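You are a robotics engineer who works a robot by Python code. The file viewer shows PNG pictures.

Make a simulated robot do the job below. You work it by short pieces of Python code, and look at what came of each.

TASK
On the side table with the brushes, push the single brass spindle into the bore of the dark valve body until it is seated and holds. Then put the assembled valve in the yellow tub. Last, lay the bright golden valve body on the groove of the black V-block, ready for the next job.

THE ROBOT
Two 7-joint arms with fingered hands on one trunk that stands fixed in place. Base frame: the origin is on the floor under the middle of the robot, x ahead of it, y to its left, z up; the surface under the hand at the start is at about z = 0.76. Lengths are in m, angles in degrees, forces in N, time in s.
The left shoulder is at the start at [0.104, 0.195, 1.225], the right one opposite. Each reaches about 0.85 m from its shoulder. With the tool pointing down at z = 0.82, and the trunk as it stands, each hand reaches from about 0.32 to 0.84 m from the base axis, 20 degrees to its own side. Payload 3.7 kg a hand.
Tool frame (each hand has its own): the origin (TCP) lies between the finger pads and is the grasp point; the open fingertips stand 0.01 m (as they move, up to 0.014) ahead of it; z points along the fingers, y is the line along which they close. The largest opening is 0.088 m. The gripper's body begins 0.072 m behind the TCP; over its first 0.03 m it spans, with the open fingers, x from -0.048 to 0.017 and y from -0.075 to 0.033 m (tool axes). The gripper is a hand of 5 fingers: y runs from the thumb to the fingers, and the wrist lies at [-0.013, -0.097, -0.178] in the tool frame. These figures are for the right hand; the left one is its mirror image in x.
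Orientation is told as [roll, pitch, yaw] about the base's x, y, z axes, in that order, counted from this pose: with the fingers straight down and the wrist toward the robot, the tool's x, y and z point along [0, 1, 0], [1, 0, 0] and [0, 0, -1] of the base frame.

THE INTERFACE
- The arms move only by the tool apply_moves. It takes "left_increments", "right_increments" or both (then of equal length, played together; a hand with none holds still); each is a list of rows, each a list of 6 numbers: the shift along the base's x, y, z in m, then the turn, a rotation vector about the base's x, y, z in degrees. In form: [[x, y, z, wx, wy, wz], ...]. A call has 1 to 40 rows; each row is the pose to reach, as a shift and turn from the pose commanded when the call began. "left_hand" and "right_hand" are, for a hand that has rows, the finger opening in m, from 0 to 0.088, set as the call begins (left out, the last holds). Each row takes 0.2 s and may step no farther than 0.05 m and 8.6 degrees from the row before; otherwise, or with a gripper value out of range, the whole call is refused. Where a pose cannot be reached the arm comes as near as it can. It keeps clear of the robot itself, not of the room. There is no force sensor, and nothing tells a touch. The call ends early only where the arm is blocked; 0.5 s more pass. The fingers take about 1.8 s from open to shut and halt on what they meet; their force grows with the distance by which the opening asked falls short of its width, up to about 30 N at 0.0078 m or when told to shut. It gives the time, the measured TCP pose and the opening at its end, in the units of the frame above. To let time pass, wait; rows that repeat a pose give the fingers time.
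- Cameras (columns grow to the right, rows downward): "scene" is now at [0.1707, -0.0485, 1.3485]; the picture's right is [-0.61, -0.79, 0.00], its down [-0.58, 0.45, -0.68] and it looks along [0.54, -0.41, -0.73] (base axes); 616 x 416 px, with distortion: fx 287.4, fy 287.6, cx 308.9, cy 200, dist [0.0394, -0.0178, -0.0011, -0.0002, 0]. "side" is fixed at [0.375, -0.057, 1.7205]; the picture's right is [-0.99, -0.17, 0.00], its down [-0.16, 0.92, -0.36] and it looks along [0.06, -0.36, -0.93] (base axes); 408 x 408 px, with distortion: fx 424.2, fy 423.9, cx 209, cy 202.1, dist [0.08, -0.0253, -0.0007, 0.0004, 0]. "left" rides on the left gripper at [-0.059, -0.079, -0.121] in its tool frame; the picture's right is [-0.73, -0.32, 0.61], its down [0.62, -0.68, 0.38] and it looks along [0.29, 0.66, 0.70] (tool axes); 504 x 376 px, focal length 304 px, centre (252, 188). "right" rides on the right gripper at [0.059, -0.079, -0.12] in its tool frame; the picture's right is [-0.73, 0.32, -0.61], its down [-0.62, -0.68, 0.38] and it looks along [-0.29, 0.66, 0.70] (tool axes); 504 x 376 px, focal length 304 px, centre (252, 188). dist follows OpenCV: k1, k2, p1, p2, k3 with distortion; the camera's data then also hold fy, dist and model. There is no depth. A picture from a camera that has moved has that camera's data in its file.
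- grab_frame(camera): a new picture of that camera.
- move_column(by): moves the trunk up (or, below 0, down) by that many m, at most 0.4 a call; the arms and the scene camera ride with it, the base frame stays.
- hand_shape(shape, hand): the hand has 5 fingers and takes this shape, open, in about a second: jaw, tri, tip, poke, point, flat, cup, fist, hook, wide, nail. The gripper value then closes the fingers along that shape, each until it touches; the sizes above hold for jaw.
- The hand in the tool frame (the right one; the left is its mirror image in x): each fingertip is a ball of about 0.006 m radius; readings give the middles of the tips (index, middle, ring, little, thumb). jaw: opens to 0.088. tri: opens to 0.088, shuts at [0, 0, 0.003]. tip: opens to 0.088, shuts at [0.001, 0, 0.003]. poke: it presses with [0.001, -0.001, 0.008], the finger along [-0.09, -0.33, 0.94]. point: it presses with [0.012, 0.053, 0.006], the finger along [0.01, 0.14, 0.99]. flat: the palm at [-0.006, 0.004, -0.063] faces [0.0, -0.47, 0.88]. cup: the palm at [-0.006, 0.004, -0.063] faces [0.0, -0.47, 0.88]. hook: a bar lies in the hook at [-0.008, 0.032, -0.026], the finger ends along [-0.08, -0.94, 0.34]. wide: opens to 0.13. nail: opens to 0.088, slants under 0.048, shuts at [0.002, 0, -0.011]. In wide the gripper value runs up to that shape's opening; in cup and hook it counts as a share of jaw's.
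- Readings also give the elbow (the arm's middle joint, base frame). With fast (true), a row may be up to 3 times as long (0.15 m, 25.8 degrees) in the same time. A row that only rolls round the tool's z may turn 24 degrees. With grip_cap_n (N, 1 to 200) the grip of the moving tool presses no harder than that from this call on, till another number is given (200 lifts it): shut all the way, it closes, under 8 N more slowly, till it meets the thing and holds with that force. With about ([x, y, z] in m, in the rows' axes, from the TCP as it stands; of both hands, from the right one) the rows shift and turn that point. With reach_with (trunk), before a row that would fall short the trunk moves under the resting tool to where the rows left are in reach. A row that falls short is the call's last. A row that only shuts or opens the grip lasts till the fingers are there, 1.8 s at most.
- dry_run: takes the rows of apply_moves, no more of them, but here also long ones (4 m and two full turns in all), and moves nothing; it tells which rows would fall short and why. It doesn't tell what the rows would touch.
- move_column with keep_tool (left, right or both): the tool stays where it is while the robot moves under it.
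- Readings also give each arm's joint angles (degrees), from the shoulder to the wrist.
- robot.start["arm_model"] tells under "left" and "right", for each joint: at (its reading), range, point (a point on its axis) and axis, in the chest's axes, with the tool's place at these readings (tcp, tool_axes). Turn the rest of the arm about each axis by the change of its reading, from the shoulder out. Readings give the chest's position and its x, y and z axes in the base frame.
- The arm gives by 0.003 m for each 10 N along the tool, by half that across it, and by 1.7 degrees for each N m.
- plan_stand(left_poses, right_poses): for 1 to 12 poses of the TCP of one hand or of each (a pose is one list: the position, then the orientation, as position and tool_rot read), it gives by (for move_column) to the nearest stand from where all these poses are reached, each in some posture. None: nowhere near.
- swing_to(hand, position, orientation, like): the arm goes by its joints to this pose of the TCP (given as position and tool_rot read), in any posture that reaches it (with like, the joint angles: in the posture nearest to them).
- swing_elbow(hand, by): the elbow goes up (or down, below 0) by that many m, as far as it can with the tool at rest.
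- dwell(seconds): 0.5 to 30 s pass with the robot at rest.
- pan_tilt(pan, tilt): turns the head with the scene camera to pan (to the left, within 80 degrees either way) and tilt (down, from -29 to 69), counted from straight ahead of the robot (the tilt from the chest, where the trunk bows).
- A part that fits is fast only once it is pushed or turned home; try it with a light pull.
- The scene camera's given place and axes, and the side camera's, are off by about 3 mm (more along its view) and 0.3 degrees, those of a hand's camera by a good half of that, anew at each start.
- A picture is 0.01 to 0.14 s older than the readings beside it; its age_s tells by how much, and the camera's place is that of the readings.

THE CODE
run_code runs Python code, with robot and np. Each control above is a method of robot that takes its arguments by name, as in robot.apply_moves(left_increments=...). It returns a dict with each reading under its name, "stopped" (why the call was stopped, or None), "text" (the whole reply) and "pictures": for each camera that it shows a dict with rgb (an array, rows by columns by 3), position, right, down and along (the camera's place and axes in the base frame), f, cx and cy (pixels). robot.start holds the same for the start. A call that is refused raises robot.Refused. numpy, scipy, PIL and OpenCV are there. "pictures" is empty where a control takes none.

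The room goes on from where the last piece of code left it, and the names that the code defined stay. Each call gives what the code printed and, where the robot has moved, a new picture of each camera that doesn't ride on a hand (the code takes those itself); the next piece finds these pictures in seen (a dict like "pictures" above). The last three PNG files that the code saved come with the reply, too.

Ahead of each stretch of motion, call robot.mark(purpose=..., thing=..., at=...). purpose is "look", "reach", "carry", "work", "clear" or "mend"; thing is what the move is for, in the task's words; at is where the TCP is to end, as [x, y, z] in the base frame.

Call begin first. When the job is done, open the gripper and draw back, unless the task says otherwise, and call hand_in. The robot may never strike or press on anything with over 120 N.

Request:
begin()

```text
The code runs in /workdir/runs/start0.
time_s: 0.0
left_position: [0.49, -0.0945, 1.1588]
left_tool_rot: [0.0, 0.0, 0.0]
left_grip_width: 0.0877
left_shape: jaw
left_fingertips: [[-0.0047, 0.0494, 0.0026], [0.0089, 0.0499, 0.0034], [0.0229, 0.0495, -0.0008], [0.0365, 0.0478, -0.0156], [-0.0002, -0.0504, 0.0011]]
left_joint angles: [99.0, 6.0, -68.5, 110.1, 56.3, -115.2, 88.8]
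left_elbow: [0.4384, 0.2014, 1.2267]
right_position: [0.3777, -0.432, 1.0659]
right_tool_rot: [0.0, 0.0, 0.0]
right_grip_width: 0.0878
right_shape: jaw
right_fingertips: [[0.0054, 0.0496, 0.0019], [-0.0089, 0.0497, 0.0032], [-0.0233, 0.0502, -0.0002], [-0.0363, 0.0479, -0.0158], [0.0003, -0.0498, 0.0015]]
right_joint angles: [17.2, 145.4, -49.1, 133.8, 65.4, 3.7, 57.4]
right_elbow: [0.0937, -0.4012, 1.4855]
trunk travel left (down, up): [-0.244, 0.172]
chest position: [0.0845, -0.0001, 1.2279]
chest axes: [[0.9833, 0.0, -0.1818], [0.0, 1.0, 0.0], [0.1818, 0.0, 0.9833]]
head pan, tilt: [-37.5, 47.1]
at 0 s; pictures: scene, side
```

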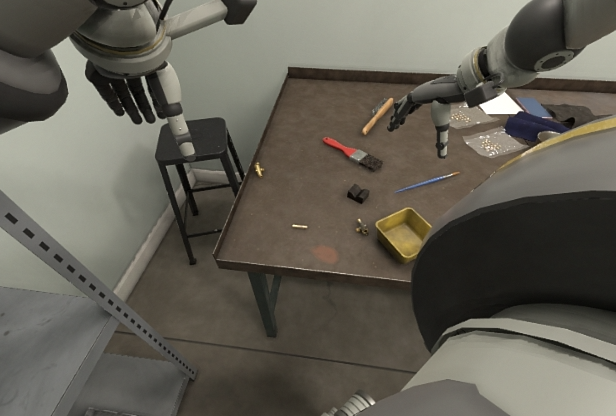

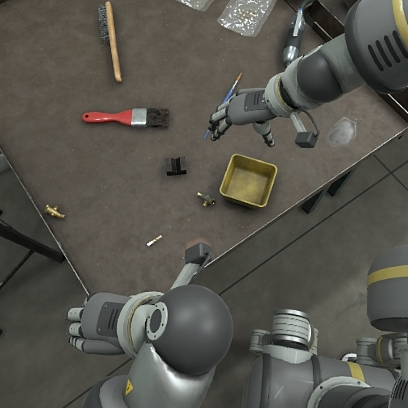

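```python
from PIL import Image
import cv2, json
print(robot.start.keys())
for k,v in robot.start.items():
    if k not in('pictures','text'): print(k,v)
for c,p in robot.start['pictures'].items():
    print(c,{k:v for k,v in p.items() if k!='rgb'})
def crop(p,box,s,name):
    im=Image.fromarray(p['rgb']).crop(box); im=im.resize((im.width*s,im.height*s),Image.BICUBIC); im.save(name)
P=robot.start['pictures']
crop(P['scene'],(230,140,450,290),5,'a.png')
crop(P['side'],(30,130,290,270),5,'b.png')
```

```text
dict_keys(['stopped', 'text', 'time_s', 'left_position', 'left_tool_rot', 'left_grip_width', 'left_shape', 'left_fingertips', 'left_joint angles', 'left_elbow', 'right_position', 'right_tool_rot', 'right_grip_width', 'right_shape', 'right_fingertips', 'right_joint angles', 'right_elbow', 'trunk travel left (down, up)', 'chest position', 'chest axes', 'head pan, tilt', 'pictures', 'arm_model'])
stopped None
time_s 0.0
left_position [0.49, -0.0945, 1.1588]
left_tool_rot [0.0, 0.0, 0.0]
left_grip_width 0.0877
left_shape jaw
left_fingertips [[-0.0047, 0.0494, 0.0026], [0.0089, 0.0499, 0.0034], [0.0229, 0.0495, -0.0008], [0.0365, 0.0478, -0.0156], [-0.0002, -0.0504, 0.0011]]
left_joint angles [99.0, 6.0, -68.5, 110.1, 56.3, -115.2, 88.8]
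left_elbow [0.4384, 0.2014, 1.2267]
right_position [0.3777, -0.432, 1.0659]
right_tool_rot [0.0, 0.0, 0.0]
right_grip_width 0.0878
right_shape jaw
right_fingertips [[0.0054, 0.0496, 0.0019], [-0.0089, 0.0497, 0.0032], [-0.0233, 0.0502, -0.0002], [-0.0363, 0.0479, -0.0158], [0.0003, -0.0498, 0.0015]]
right_joint angles [17.2, 145.4, -49.1, 133.8, 65.4, 3.7, 57.4]
right_elbow [0.0937, -0.4012, 1.4855]
trunk travel left (down, up) [-0.244, 0.172]
chest position [0.0845, -0.0001, 1.2279]
chest axes [[0.9833, 0.0, -0.1818], [0.0, 1.0, 0.0], [0.1818, 0.0, 0.9833]]
head pan, tilt [-37.5, 47.1]
arm_model {'left': {'at': [99.02, 6.05, -68.48, 110.08, 56.25, -115.17, 88.83], 'range': [[-66.0, 170.0], [-23.0, 147.0], [-147.0, 147.0], [2.0, 144.0], [-164.0, 164.0], [-115.0, 115.0], [-172.0, 172.0]], 'point': [[0.02, 0.125, 0.0], [0.02, 0.195, 0.0], [0.1181, 0.2055, 0.0156], [0.348, 0.2023, 0.0632], [0.3466, 0.1068, 0.1011], [0.2839, -0.0823, 0.164], [0.3244, -0.0823, 0.1268]], 'axis': [[0.0, -1.0, 0.0], [-0.1568, 0.0, 0.9876], [-0.9821, -0.1054, -0.156], [0.1841, -0.3647, -0.9127], [0.3002, 0.9051, -0.3011], [-0.676, -0.0209, -0.7366], [-0.7368, -0.0005, 0.6761]], 'slides': [False, False, False, False, False, False, False], 'tcp': [0.4114, -0.0948, 0.0067], 'tool_axes': [[-0.0007, 1.0, 0.0], [0.9834, 0.0007, 0.1815], [0.1815, 0.0001, -0.9834]]}, 'right': {'at': [17.17, 145.35, -49.05, 133.83, 65.38, 3.72, 57.36], 'range': [[-66.0, 170.0], [-23.0, 147.0], [-147.0, 147.0], [2.0, 144.0], [-164.0, 164.0], [-115.0, 115.0], [-172.0, 172.0]], 'point': [[0.02, -0.125, 0.0], [0.02, -0.195, 0.0], [-0.0042, -0.2518, 0.0785], [-0.0382, -0.4028, 0.2551], [0.0421, -0.4334, 0.1987], [0.1907, -0.4448, 0.0523], [0.2312, -0.4448, 0.0151]], 'axis': [[0.0, -1.0, 0.0], [-0.9554, 0.0, -0.2952], [-0.2429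, -0.5685, 0.786], [0.6117, 0.5391, 0.5789], [0.7113, -0.0545, -0.7007], [0.5696, -0.5394, 0.6202], [0.7366, 0.0001, -0.6764]], 'slides': [False, False, False, False, False, False, False], 'tcp': [0.3182, -0.4322, -0.105], 'tool_axes': [[-0.0001, 1.0, 0.0001], [0.9834, 0.0001, 0.1812], [0.1812, 0.0001, -0.9834]]}}
scene {'position': array([ 0.1707, -0.0485,  1.3485]), 'right': array([-0.6089, -0.7933,  0.    ]), 'down': array([-0.5811,  0.446 , -0.6808]), 'along': array([ 0.54  , -0.4145, -0.7325]), 'f': 287.4, 'cx': 308.9, 'cy': 200.0, 'fy': 287.6, 'dist': array([ 0.0394, -0.0178, -0.0011, -0.0002,  0.    ]), 'model': 'radial', 'age_s': 0.025}
right {'position': array([ 0.2995, -0.3732,  1.1883]), 'right': array([ 0.3247, -0.7257,  0.6064]), 'down': array([-0.6806, -0.6246, -0.383 ]), 'along': array([ 0.6568, -0.2884, -0.6968]), 'f': 303.6, 'cx': 252.0, 'cy': 188.0, 'age_s': 0.029}
left {'position': array([ 0.4119, -0.154 ,  1.2823]), 'right': array([-0.3223, -0.727 , -0.6064]), 'down': array([-0.6825,  0.6224, -0.3833]), 'along': array([ 0.656 ,  0.2904, -0.6967]), 'f': 303.6, 'cx': 252.0, 'cy': 188.0, 'age_s': 0.024}
side {'position': array([ 0.375 , -0.057 ,  1.7205]), 'right': array([-0.9854, -0.1703,  0.    ]), 'down': array([-0.1585,  0.9175, -0.3647]), 'along': array([ 0.0621, -0.3594, -0.9311]), 'f': 424.2, 'cx': 209.0, 'cy': 202.1, 'fy': 423.9, 'dist': array([ 0.08  , -0.0253, -0.0007,  0.0004,  0.    ]), 'model': 'radial', 'age_s': 0.078}
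at 0 s; pictures: a.png, b.png
```

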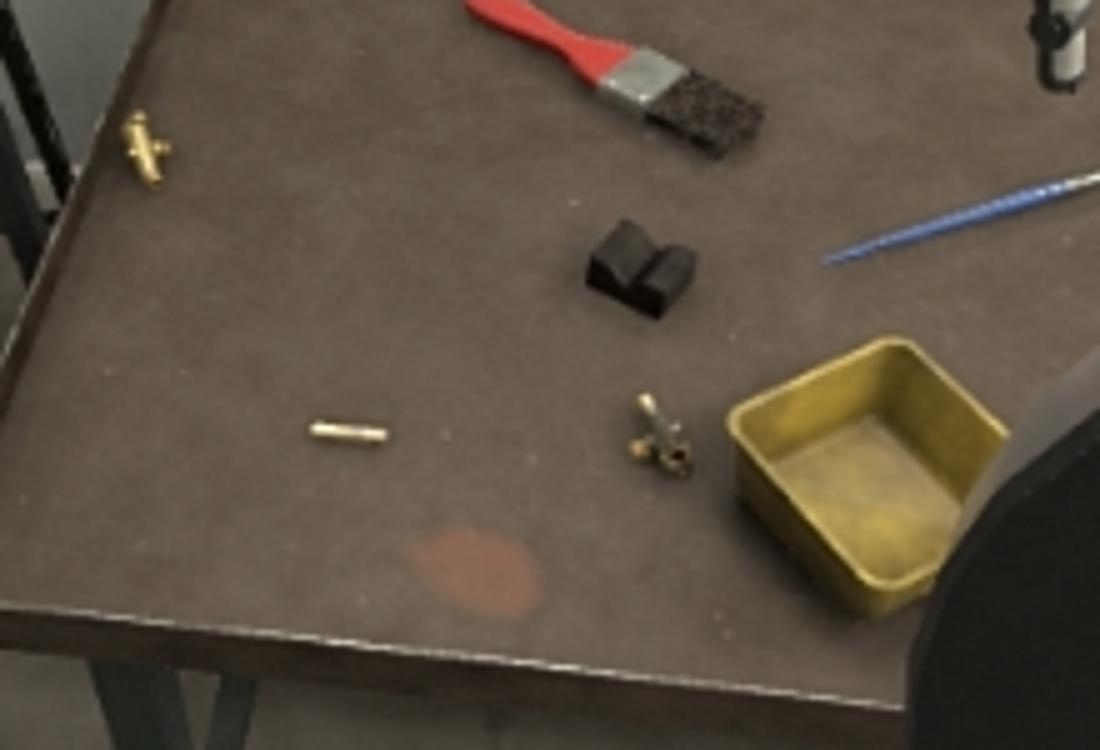

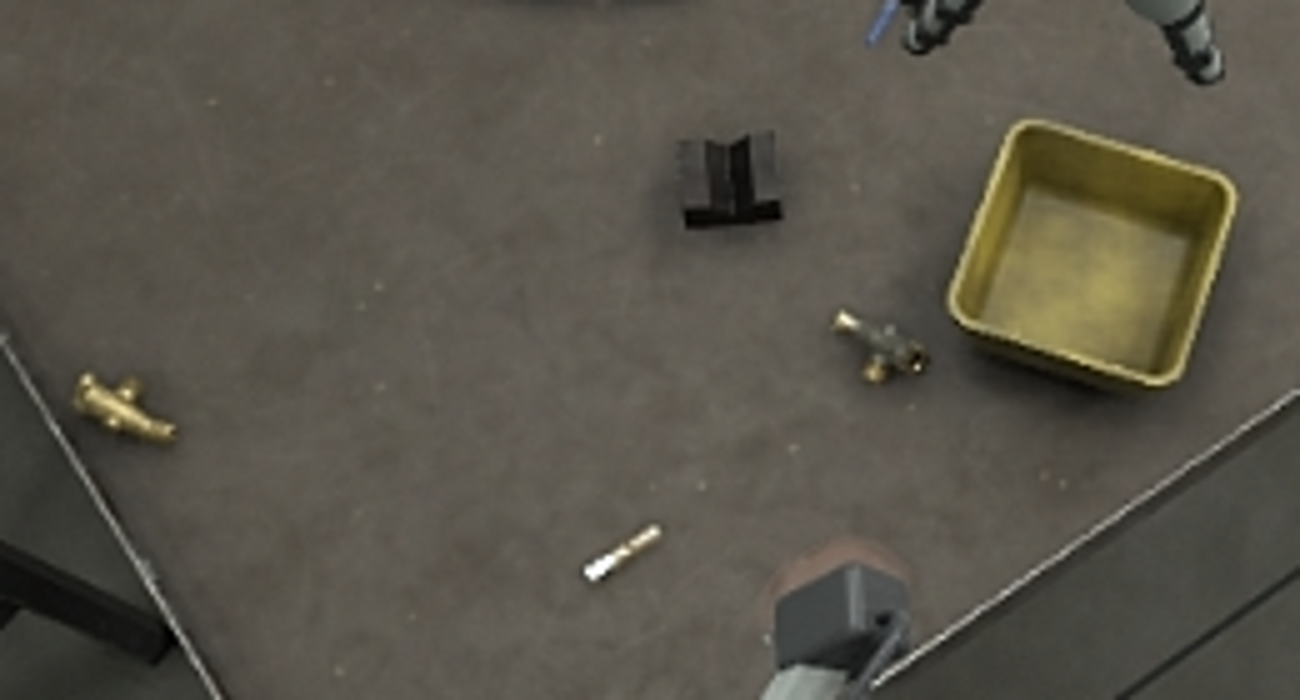

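```python
def ray(p,u,v):
    fx=p['f']; fy=p.get('fy',fx)
    if 'dist' in p:
        K=np.array([[fx,0,p['cx']],[0,fy,p['cy']],[0,0,1.]])
        x,y=cv2.undistortPoints(np.array([[[u,v]]],float),K,np.array(p['dist'],float))[0,0]
    else: x,y=(u-p['cx'])/fx,(v-p['cy'])/fy
    d=np.array(p['along'])+x*np.array(p['right'])+y*np.array(p['down'])
    return np.array(p['position'],float),d/np.linalg.norm(d)
def onz(p,u,v,z):
    o,d=ray(p,u,v); return o+d*(z-o[2])/d[2]
def proj(p,X):
    X=np.atleast_2d(X)-p['position']
    c=np.stack([X@p['right'],X@p['down'],X@p['along']],1)
    fx=p['f']; fy=p.get('fy',fx)
    K=np.array([[fx,0,p['cx']],[0,fy,p['cy']],[0,0,1.]])
    return cv2.projectPoints(c,np.zeros(3),np.zeros(3),K,np.array(p.get('dist',np.zeros(5)),float))[0][:,0]
def tri(obs):
    A=np.zeros((3,3));b=np.zeros(3);R=[]
    for p,u,v in obs:
        o,d=ray(p,u,v);M=np.eye(3)-np.outer(d,d);A+=M;b+=M@o;R.append((o,M))
    X=np.linalg.solve(A,b)
    return X,[round(float(np.linalg.norm(M@(X-o))),4) for o,M in R]
np.set_printoptions(precision=4,suppress=True)
sc=lambda x,y:(P['scene'],230+(x+.5)/5-.5,140+(y+.5)/5-.5)
sd=lambda x,y:(P['side'],30+(x+.5)/5-.5,130+(y+.5)/5-.5)
for n,a,b in [('sp1',(312,430),(588,575)),('sp2',(387,436),(660,530)),('dark tip',(645,398),(840,318)),('dark bore',(680,460),(918,362)),('dark side',(638,450),(875,372)),('gold tip',(156,183),(175,432)),('gold big',(135,120),(80,392)),('gold side',(163,148),(130,385)),('blue',(823,264),(870,43)),('tub',(730,418),(950,305))]:
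    print(n,*tri([sc(*a),sd(*b)]))
for c in('left','right'):
    crop(P[c],(0,0,504,376),2,c+'.png')
```

```text
sp1 [ 0.5657 -0.2984  0.75  ] [0.0022, 0.0022]
sp2 [ 0.5363 -0.3251  0.7537] [0.0018, 0.0018]
dark tip [ 0.4714 -0.4463  0.757 ] [0.0011, 0.0011]
dark bore [ 0.4293 -0.4283  0.762 ] [0.0007, 0.0007]
dark side [ 0.45   -0.4217  0.7542] [0.0017, 0.0017]
gold tip [ 0.7741 -0.3314  0.7564] [0.0037, 0.0037]
gold big [ 0.8169 -0.3415  0.7712] [0.0012, 0.0012]
gold side [ 0.8039 -0.353   0.7521] [0.003, 0.003]
blue [ 0.4851 -0.6052  0.7482] [0.0015, 0.0015]
tub [ 0.418  -0.4462  0.794 ] [0.0017, 0.0017]
at 0 s; pictures: left.png, right.png
```

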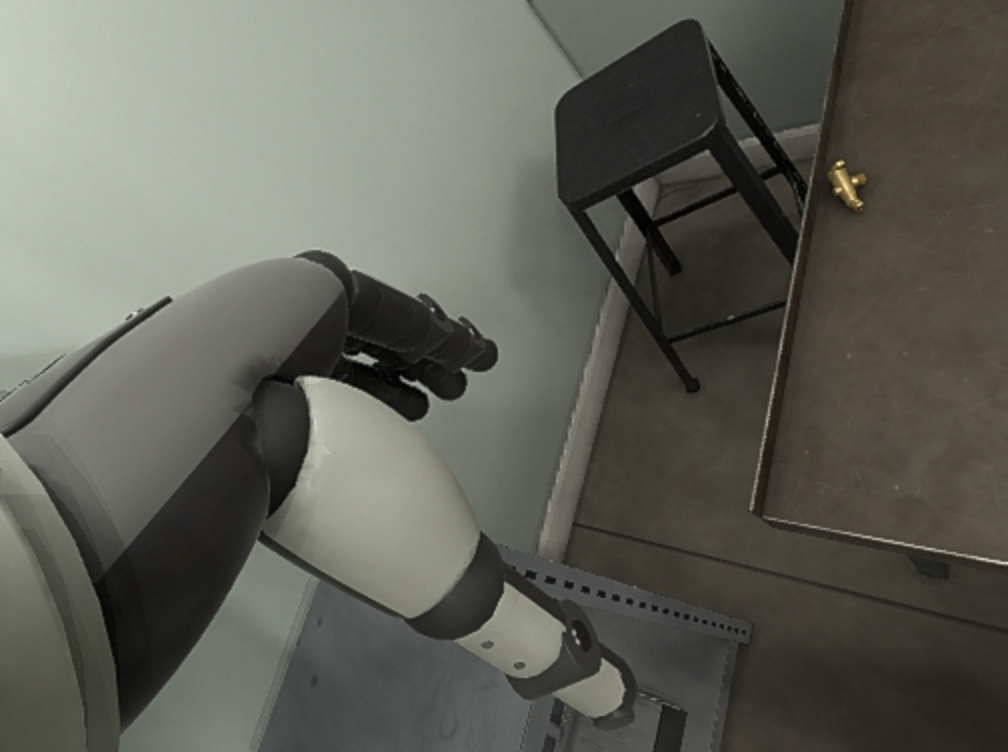

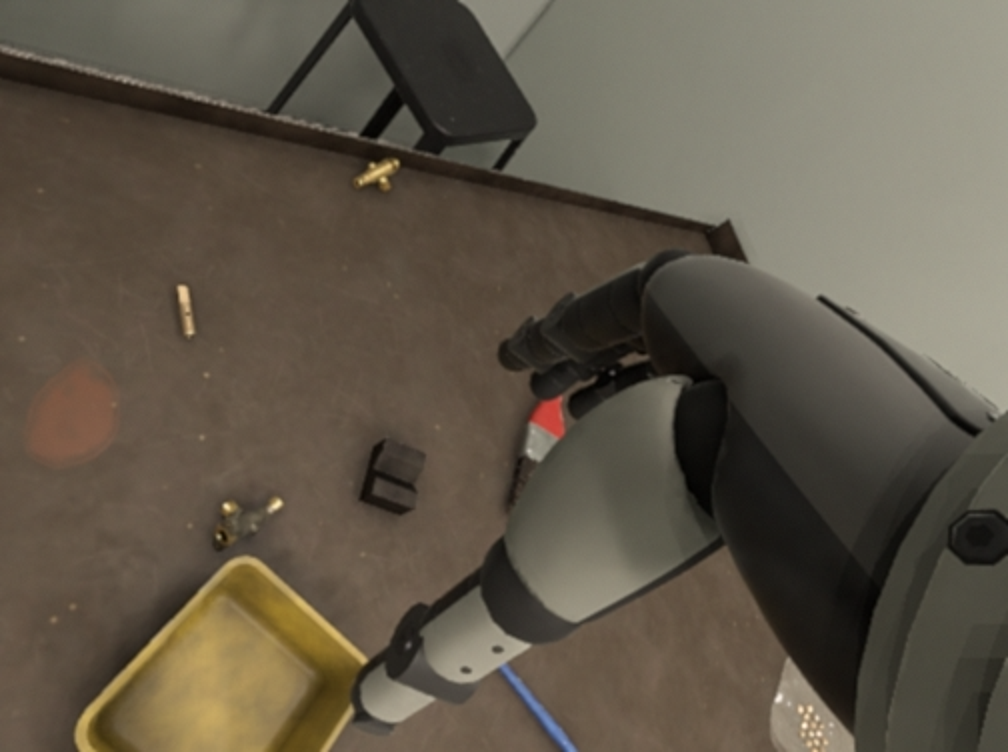

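```python
def sheet(items,name,size=400,cols=4):
    rows=(len(items)+cols-1)//cols
    S=Image.new('RGB',(size*min(cols,len(items)),size*rows))
    for i,(p,X,r) in enumerate(items):
        u,v=proj(p,X)[0]; d=(np.array(X)-p['position'])@p['along']; h=r*p['f']/d
        im=Image.fromarray(p['rgb']).transform((size,size),Image.EXTENT,(u+.5-h,v+.5-h,u+.5+h,v+.5+h),Image.BICUBIC)
        S.paste(im,((i%cols)*size,(i//cols)*size))
    S.save(name)
def avg(c,n=6):
    fs=[robot.grab_frame(camera=c) for i in range(n)]
    fs=[f['pictures'][c] if 'pictures' in f else f for f in fs]
    p=dict(fs[-1]); p['rgb']=np.mean([f['rgb'].astype(float) for f in fs],0).round().astype(np.uint8); return p
A={c:avg(c) for c in('scene','side','right','left')}
D=[0.45,-0.435,0.757];S_=[0.551,-0.312,0.752];G=[0.797,-0.338,0.76]
sheet([(A[c],X,0.04) for X in(D,S_) for c in('scene','side','right')],'a.png',500,3)
sheet([(A[c],G,0.05) for c in('scene','side','right','left')],'b.png',500,2)
V=[0.52,-0.505,0.76]
sheet([(A[c],V,0.05) for c in('scene','side','right')],'c.png',500,3)
```

```text
at 0 s; pictures: a.png, b.png, c.png
```

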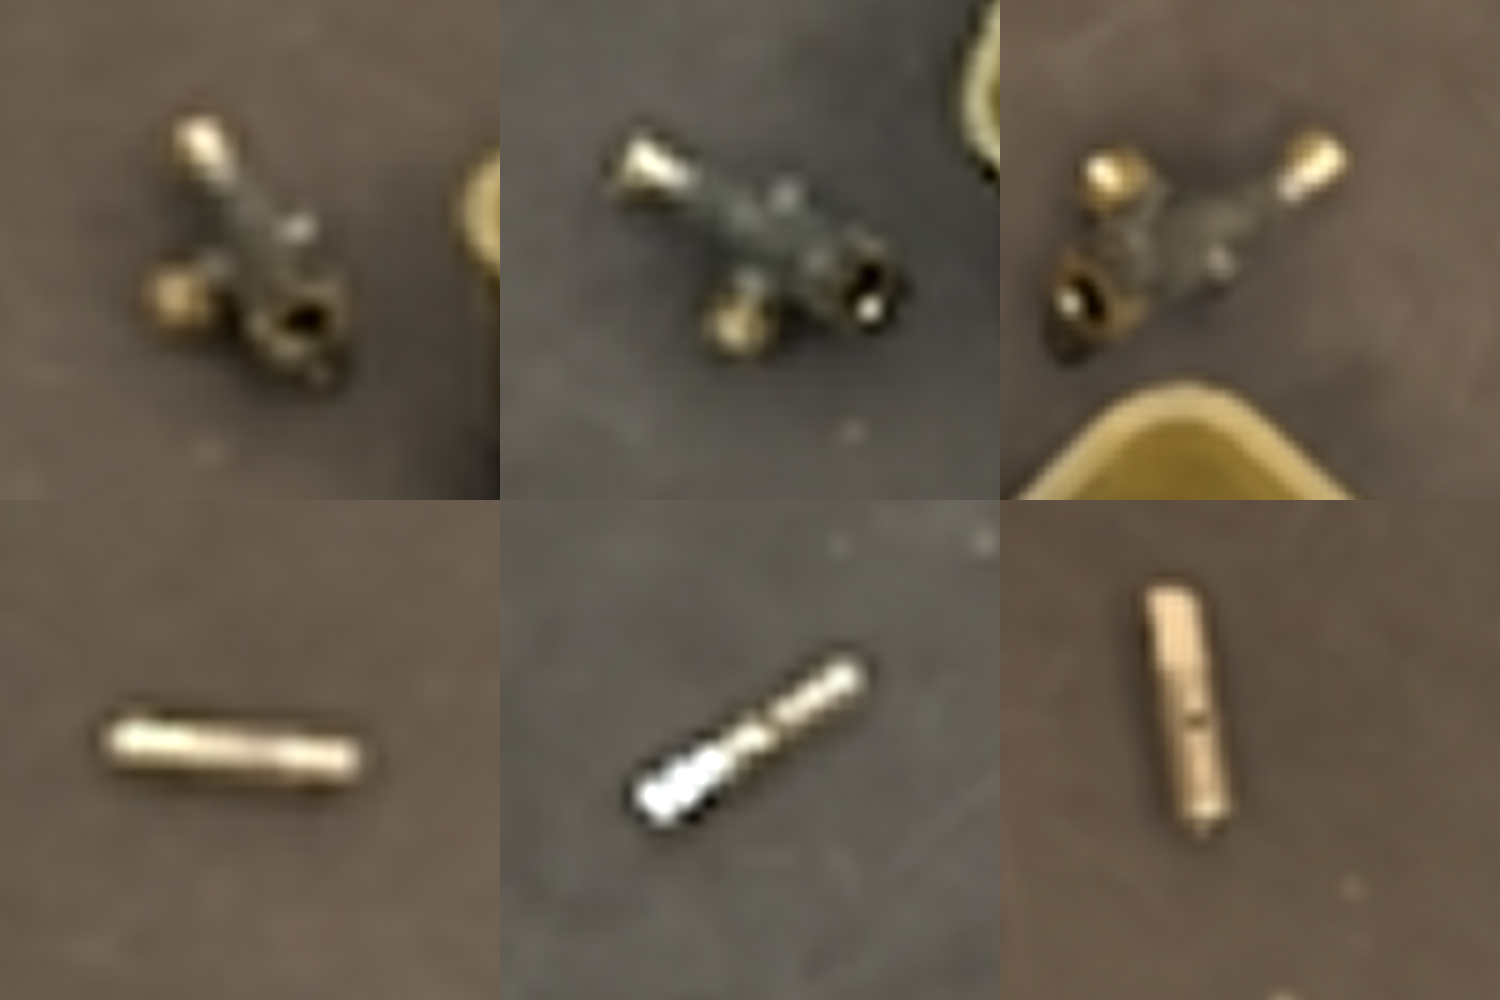

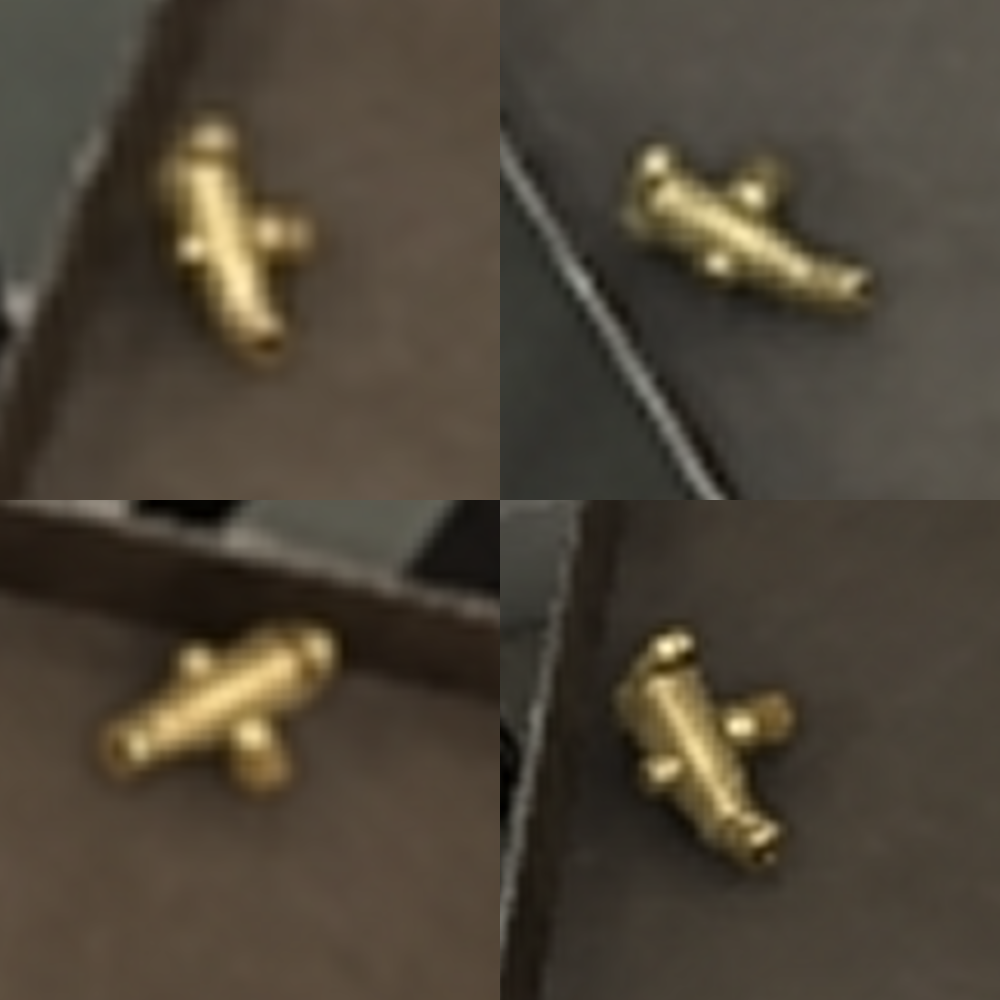

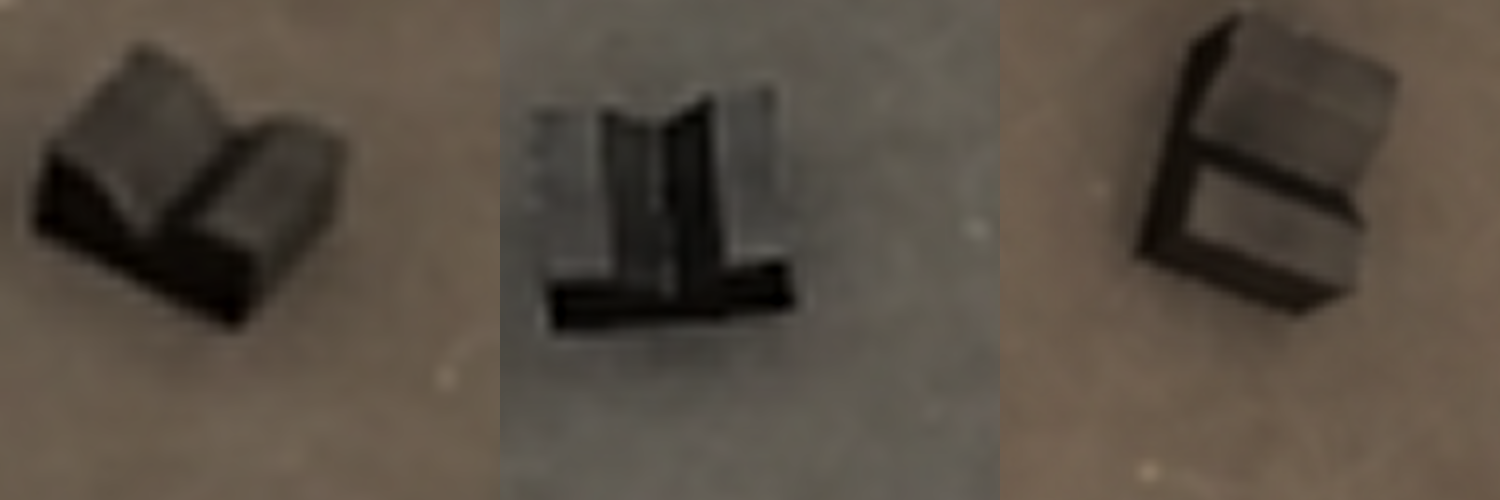

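```python
SH={}
def sheet(items,name,size=400,cols=4,gain=1.0,marks=None):
    from PIL import ImageDraw
    rows=(len(items)+cols-1)//cols
    S=Image.new('RGB',(size*min(cols,len(items)),size*rows)); info=[]
    for i,(p,X,r) in enumerate(items):
        u,v=proj(p,X)[0]; d=(np.array(X)-p['position'])@p['along']; h=r*p['f']/d
        rgb=p['rgb'] if gain==1 else (255*(p['rgb']/255.)**(1/gain)).astype(np.uint8)
        im=Image.fromarray(rgb).transform((size,size),Image.EXTENT,(u+.5-h,v+.5-h,u+.5+h,v+.5+h),Image.BICUBIC)
        if marks is not None:
            dr=ImageDraw.Draw(im)
            for m,col in marks:
                q=(proj(p,np.array(m,float))-[u-h,v-h])*size/(2*h)
                if len(q)==1: dr.ellipse([q[0,0]-3,q[0,1]-3,q[0,0]+3,q[0,1]+3],outline=col)
                else: dr.line([tuple(a) for a in q],fill=col)
        S.paste(im,((i%cols)*size,(i//cols)*size)); info.append((p,u,v,h))
    S.save(name); SH[name]=(info,size,cols)
def px(name,x,y):
    info,size,cols=SH[name]; i=int(y//size)*cols+int(x//size); p,u,v,h=info[i]
    return p,u-h+(x%size)*2*h/size,v-h+(y%size)*2*h/size
sheet([(A[c],X,0.04) for X in(D,S_) for c in('scene','side','right')],'a0.png',500,3)
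sheet([(A[c],G,0.05) for c in('scene','side','right','left')],'b0.png',500,2)
sheet([(A[c],V,0.05) for c in('scene','side','right')],'c0.png',500,3)
def T(name,*pts): return tri([px(name,*q) for q in pts])
print('bore',T('a0.png',(308,318),(870,288),(1082,300)))
print('tip',T('a0.png',(195,132),(628,158),(1330,150)))
print('port',T('a0.png',(172,298),(737,328),(1110,172)))
print('boss',T('a0.png',(298,228),(788,195),(1218,268)))
print('ear',T('a0.png',(322,372),(885,320),(1062,350)))
print('sp1',T('a0.png',(108,738),(645,808),(1170,590)))
print('sp2',T('a0.png',(360,760),(860,668),(1206,825)))
print('hole',T('a0.png',(770,722),(1197,720)))
print('g tip',T('b0.png',(266,347),(865,288),(122,748),(762,853)))
print('g ear',T('b0.png',(212,135),(655,162),(318,648),(672,645)))
print('g port',T('b0.png',(297,232),(768,172),(265,772),(775,715)))
print('g boss',T('b0.png',(190,247),(717,265),(195,662),(660,770)))
print('V top a',T('c0.png',(48,150),(540,285),(1232,28)))
print('V top b',T('c0.png',(143,42),(530,110),(1398,75)))
print('V top c',T('c0.png',(252,258),(790,258),(1188,230)))
print('V top d',T('c0.png',(348,138),(775,88),(1356,290)))
print('V bot c',T('c0.png',(240,328),(797,305),(1135,258)))
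print('V bot a',T('c0.png',(32,230),(553,333),(1190,50)))
print('speck',T('c0.png',(445,377),(975,228),(1148,471)))
import os
for f in('a0.png','b0.png','c0.png'): os.remove(f)
print(robot.plan_stand(left_poses=[[0.555,-0.308,0.755,0,0,-48]],right_poses=[[0.45,-0.435,0.757,0,0,67]]))
print(robot.plan_stand(right_poses=[[0.797,-0.338,0.757,0,0,70]]))
print(robot.plan_stand(left_poses=[[0.797,-0.338,0.757,0,0,-20]]))
```

```text
bore (array([ 0.4259, -0.4194,  0.7787]), [0.0009, 0.0047, 0.0039])
tip (array([ 0.4684, -0.4384,  0.7679]), [0.0011, 0.0049, 0.004])
port (array([ 0.4463, -0.4125,  0.7685]), [0.0013, 0.005, 0.0037])
boss (array([ 0.4416, -0.4339,  0.7739]), [0.0011, 0.0051, 0.0042])
ear (array([ 0.4234, -0.4222,  0.7637]), [0.0006, 0.0035, 0.0035])
sp1 (array([ 0.5598, -0.2919,  0.7649]), [0.0019, 0.0054, 0.0036])
sp2 (array([ 0.5315, -0.3202,  0.7649]), [0.0014, 0.0051, 0.0038])
hole (array([ 0.5423, -0.3089,  0.7711]), [0.0041, 0.0041])
g tip (array([ 0.7692, -0.325 ,  0.7648]), [0.0027, 0.0074, 0.0039, 0.004])
g ear (array([ 0.8084, -0.3391,  0.784 ]), [0.002, 0.0061, 0.0038, 0.003])
g port (array([ 0.7951, -0.3469,  0.7632]), [0.0018, 0.0064, 0.0045, 0.0032])
g boss (array([ 0.7955, -0.3239,  0.7716]), [0.002, 0.0064, 0.0043, 0.0035])
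V top a (array([ 0.5538, -0.4792,  0.7753]), [0.0013, 0.0046, 0.0059])
V top b (array([ 0.5636, -0.5134,  0.7796]), [0.0005, 0.0048, 0.0049])
V top c (array([ 0.5077, -0.4905,  0.7789]), [0.0011, 0.0049, 0.0039])
V top d (array([ 0.5172, -0.5254,  0.7818]), [0.0004, 0.0047, 0.0043])
V bot c (array([ 0.5066, -0.4896,  0.7599]), [0.0008, 0.0049, 0.0042])
V bot a (array([ 0.5539, -0.4783,  0.7547]), [0.0002, 0.0044, 0.0043])
speck (array([ 0.4749, -0.514 ,  0.7568]), [0.0006, 0.0049, 0.0044])
{'stopped': None, 'text': 'by: -0.1', 'by': -0.1, 'pictures': {}}
{'stopped': None, 'text': 'by: None', 'by': None, 'pictures': {}}
{'stopped': None, 'text': 'by: None', 'by': None, 'pictures': {}}
at 0 s; pictures: scene, side
```

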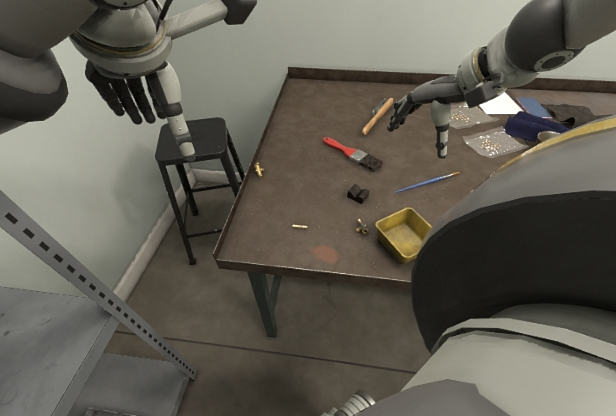

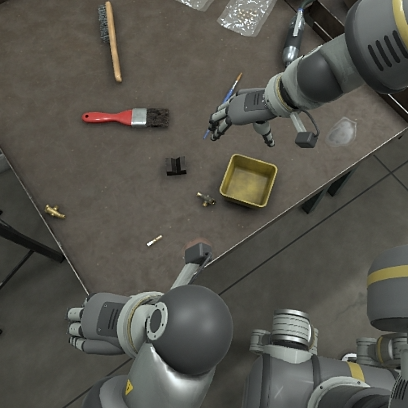

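```python
from scipy.spatial.transform import Rotation as Ro
R0=np.array([[0,1,0],[1,0,0],[0,0,-1.]]).T
def Rm(rpy): return Ro.from_euler('xyz',rpy,degrees=True).as_matrix()@R0
def rpy(R): return Ro.from_matrix(R@R0.T).as_euler('xyz',degrees=True)
def rot(ax,deg): ax=np.array(ax,float); return Ro.from_rotvec(ax/np.linalg.norm(ax)*np.radians(deg)).as_matrix()
def pose(p,R): return [float(a) for a in list(p)+list(rpy(R))]
X_,Y_,Z_=np.eye(3)
for yaw in(72,55,40,0,-18):
  for ty in(0,-15,-30,-45):
    out=[]
    for tx in(0,15,30):
        R=Rm([0,0,yaw])@rot(Y_,ty)@rot(X_,tx)
        w=R@np.array([-0.013,-0.097,-0.178])
        out.append((tx,w.round(2),robot.plan_stand(right_poses=[pose([0.79,-0.332,0.768],R)])['by']))
    print(yaw,ty,out)
```

```text
72 0 [(0, array([-0.02, -0.1 ,  0.18]), None), (15, array([-0.  , -0.05,  0.2 ]), None), (30, array([0.01, 0.  , 0.2 ]), None)]
72 -15 [(0, array([-0.06, -0.08,  0.18]), -0.1), (15, array([-0.05, -0.03,  0.19]), -0.1), (30, array([-0.04,  0.02,  0.2 ]), -0.1)]
72 -30 [(0, array([-0.1 , -0.07,  0.16]), -0.1), (15, array([-0.1 , -0.02,  0.18]), -0.1), (30, array([-0.08,  0.03,  0.18]), -0.1)]
72 -45 [(0, array([-0.14, -0.06,  0.14]), -0.1), (15, array([-0.14, -0.01,  0.15]), -0.1), (30, array([-0.13,  0.05,  0.15]), -0.1)]
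55 0 [(0, array([-0.04, -0.09,  0.18]), None), (15, array([-0.02, -0.05,  0.2 ]), None), (30, array([ 0.01, -0.  ,  0.2 ]), None)]
55 -15 [(0, array([-0.08, -0.06,  0.18]), -0.1), (15, array([-0.06, -0.02,  0.19]), -0.1), (30, array([-0.03,  0.03,  0.2 ]), -0.1)]
55 -30 [(0, array([-0.12, -0.03,  0.16]), -0.1), (15, array([-0.1 ,  0.01,  0.18]), -0.1), (30, array([-0.07,  0.06,  0.18]), -0.1)]
55 -45 [(0, array([-0.15, -0.01,  0.14]), -0.1), (15, array([-0.13,  0.04,  0.15]), -0.1), (30, array([-0.11,  0.08,  0.15]), -0.1)]
40 0 [(0, array([-0.07, -0.07,  0.18]), -0.1), (15, array([-0.03, -0.04,  0.2 ]), None), (30, array([ 0.01, -0.01,  0.2 ]), None)]
40 -15 [(0, array([-0.1 , -0.04,  0.18]), -0.1), (15, array([-0.06, -0.  ,  0.19]), -0.1), (30, array([-0.02,  0.03,  0.2 ]), -0.1)]
40 -30 [(0, array([-0.12, -0.  ,  0.16]), -0.1), (15, array([-0.09,  0.04,  0.18]), -0.1), (30, array([-0.05,  0.07,  0.18]), -0.1)]
40 -45 [(0, array([-0.15,  0.03,  0.14]), -0.1), (15, array([-0.12,  0.07,  0.15]), -0.1), (30, array([-0.08,  0.11,  0.15]), -0.1)]
0 0 [(0, array([-0.1 , -0.01,  0.18]), -0.1), (15, array([-0.05, -0.01,  0.2 ]), -0.1), (30, array([ 0.  , -0.01,  0.2 ]), None)]
0 -15 [(0, array([-0.1 ,  0.03,  0.18]), -0.1), (15, array([-0.05,  0.04,  0.19]), -0.1), (30, array([0.  , 0.04, 0.2 ]), None)]
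0 -30 [(0, array([-0.1 ,  0.08,  0.16]), -0.1), (15, array([-0.05,  0.09,  0.18]), -0.1), (30, array([0.  , 0.09, 0.18]), None)]
0 -45 [(0, array([-0.1 ,  0.12,  0.14]), -0.1), (15, array([-0.05,  0.13,  0.15]), -0.1), (30, array([0.  , 0.13, 0.15]), None)]
-18 0 [(0, array([-0.1 ,  0.02,  0.18]), -0.1), (15, array([-0.05,  0.  ,  0.2 ]), -0.1), (30, array([ 0.  , -0.01,  0.2 ]), None)]
-18 -15 [(0, array([-0.08,  0.06,  0.18]), -0.1), (15, array([-0.03,  0.05,  0.19]), -0.1), (30, array([0.02, 0.04, 0.2 ]), None)]
-18 -30 [(0, array([-0.07,  0.1 ,  0.16]), -0.1), (15, array([-0.02,  0.1 ,  0.18]), -0.1), (30, array([0.03, 0.08, 0.18]), None)]
-18 -45 [(0, array([-0.06,  0.14,  0.14]), -0.1), (15, array([-0.01,  0.14,  0.15]), None), (30, array([0.05, 0.13, 0.15]), None)]
at 0 s; pictures: scene, side
```

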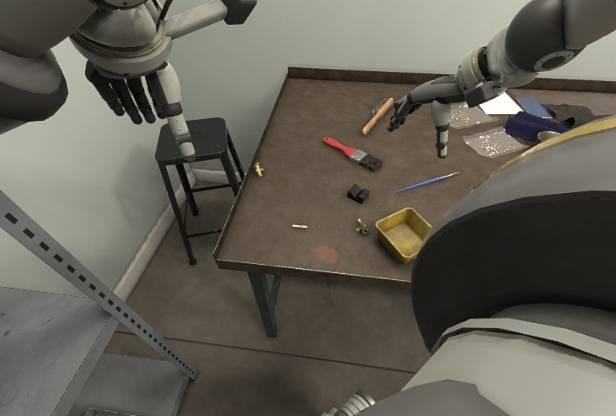

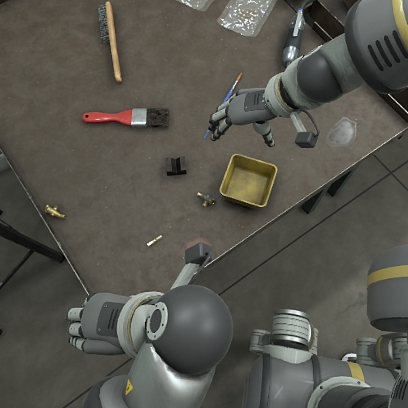

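```python
from scipy.spatial.transform import Slerp
ST=dict(robot.start)
def upd(r):
    global ST
    for k,v in r.items():
        if k not in('pictures',): ST[k]=v
    return r
def cur(h): return np.array(ST[h+'_position'],float),Rm(ST[h+'_tool_rot'])
def show(hs=('left','right')):
    print('t',ST['time_s'],'stopped',ST['stopped'])
    for h in hs: print(h,ST[h+'_position'],ST[h+'_tool_rot'],ST[h+'_grip_width'],ST[h+'_shape'],'J',ST[h+'_joint angles'],'elb',ST[h+'_elbow'])
def path(h,wps,n=None,step=0.03,astep=6.5,start=None,ease=True):
    # rows through the waypoints [(p,R),...], corners rounded, eased at both ends
    p0,Ra=start if start is not None else cur(h)
    ps=[p0]+[np.array(w[0],float) for w in wps]; Rs=[Ra]+[w[1] for w in wps]
    L=[max(np.linalg.norm(ps[i+1]-ps[i])/step,np.degrees(Ro.from_matrix(Rs[i+1]@Rs[i].T).magnitude())/astep,1e-3) for i in range(len(wps))]
    s=np.r_[0,np.cumsum(L)]
    if n is None: n=max(2,int(np.ceil(s[-1]*(1.15 if ease else 1)))+(1 if ease else 0))
    t=np.arange(1,n+1)/n
    if ease:
        g=np.linspace(0,1,401); v=np.minimum(1,np.minimum(g+.04,1.03-g)/0.2); c=np.r_[0,np.cumsum((v[1:]+v[:-1])/2)]; t=np.interp(t,g,c/c[-1])
    sl=Slerp(s,Ro.from_matrix(np.array(Rs))); rows=[]
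    for x in t*s[-1]:
        x=min(x,s[-1]); w=min(0.8,x,s[-1]-x); xs=np.clip(x+w*np.linspace(-1,1,7),0,s[-1])
        p=np.mean([[np.interp(a,s,[q[k] for q in ps]) for k in range(3)] for a in xs],0)
        rv=Ro.from_matrix(sl([x]).as_matrix()[0]@Ra.T).as_rotvec(degrees=True)
        rows.append([float(a) for a in np.r_[p-p0,rv]])
    return rows
def both(lw,rw,**k):
    n=max(len(path('left',lw,**k)),len(path('right',rw,**k)))
    return dict(left_increments=path('left',lw,n=n,**k),right_increments=path('right',rw,n=n,**k))
robot.mark(purpose='reach',thing='brass spindle and dark valve body',at=[0.445,-0.425,0.85])
r=upd(robot.move_column(by=-0.1)); print(r['text'])
mv=both([([0.552,-0.300,0.84],Rm([0,0,-46]))],[([0.442,-0.426,0.86],Rm([0,0,66]))])
print(len(mv['left_increments']),robot.dry_run(**mv)['text'])
```

```text
time_s: 1.8
left_position: [0.4886, -0.0953, 1.0635]
left_tool_rot: [0.0, -0.4, 0.0]
left_grip_width: 0.0877
left_shape: jaw
left_fingertips: [[-0.0047, 0.0494, 0.0026], [0.0089, 0.0499, 0.0034], [0.0229, 0.0495, -0.0008], [0.0365, 0.0478, -0.0156], [-0.0002, -0.0504, 0.0011]]
left_joint angles: [125.9, 4.8, -73.7, 121.7, 70.5, -115.3, 108.3]
left_elbow: [0.515, 0.1966, 1.1762]
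right_position: [0.3913, -0.4325, 0.9299]
right_tool_rot: [-0.2, 8.9, 0.0]
right_grip_width: 0.0878
right_shape: jaw
right_fingertips: [[0.0054, 0.0496, 0.0019], [-0.0089, 0.0497, 0.0032], [-0.0233, 0.0502, -0.0002], [-0.0363, 0.0479, -0.0158], [0.0003, -0.0498, 0.0015]]
right_joint angles: [34.2, 146.1, -57.6, 138.1, 31.6, 2.9, 84.8]
right_elbow: [0.1709, -0.4026, 1.3833]
trunk travel left (down, up): [-0.144, 0.272]
chest position: [0.1658, -0.001, 1.1302]
chest axes: [[0.8879, 0.0, -0.4601], [0.0, 1.0, 0.0], [0.4601, 0.0, 0.8879]]
head pan, tilt: [-37.5, 47.1]
the right hand was carried 0.013 m aside
13 every row is in reach
left fingertips at the last pose, as now bent (base frame): [[0.584, -0.338, 0.834], [0.595, -0.329, 0.833], [0.605, -0.319, 0.836], [0.613, -0.309, 0.852], [0.519, -0.264, 0.836]]
right fingertips at the last pose, as now bent (base frame): [[0.46, -0.379, 0.855], [0.473, -0.384, 0.854], [0.486, -0.389, 0.857], [0.497, -0.396, 0.873], [0.424, -0.471, 0.857]]
at 2 s; pictures: scene, side
```

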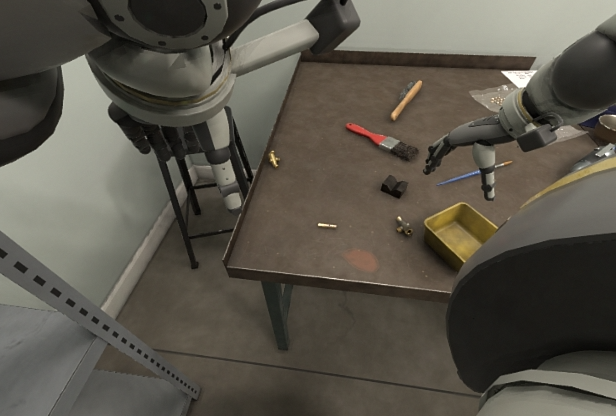

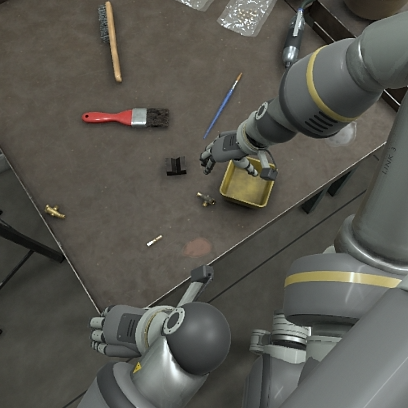

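```python
B={c:avg(c) for c in('scene','right','left')}
D=[0.447,-0.428,0.77];S_=[0.546,-0.306,0.763];G=[0.79,-0.332,0.77];V=[0.535,-0.502,0.775]
sheet([(B[c],X,0.04) for X in(D,S_) for c in('scene','right')],'a.png',700,2,gain=1.3)
crop(B['right'],(0,0,504,376),2,'right.png');crop(B['left'],(0,0,504,376),2,'left.png')
```

```text
at 2 s; pictures: a.png, right.png, left.png
```

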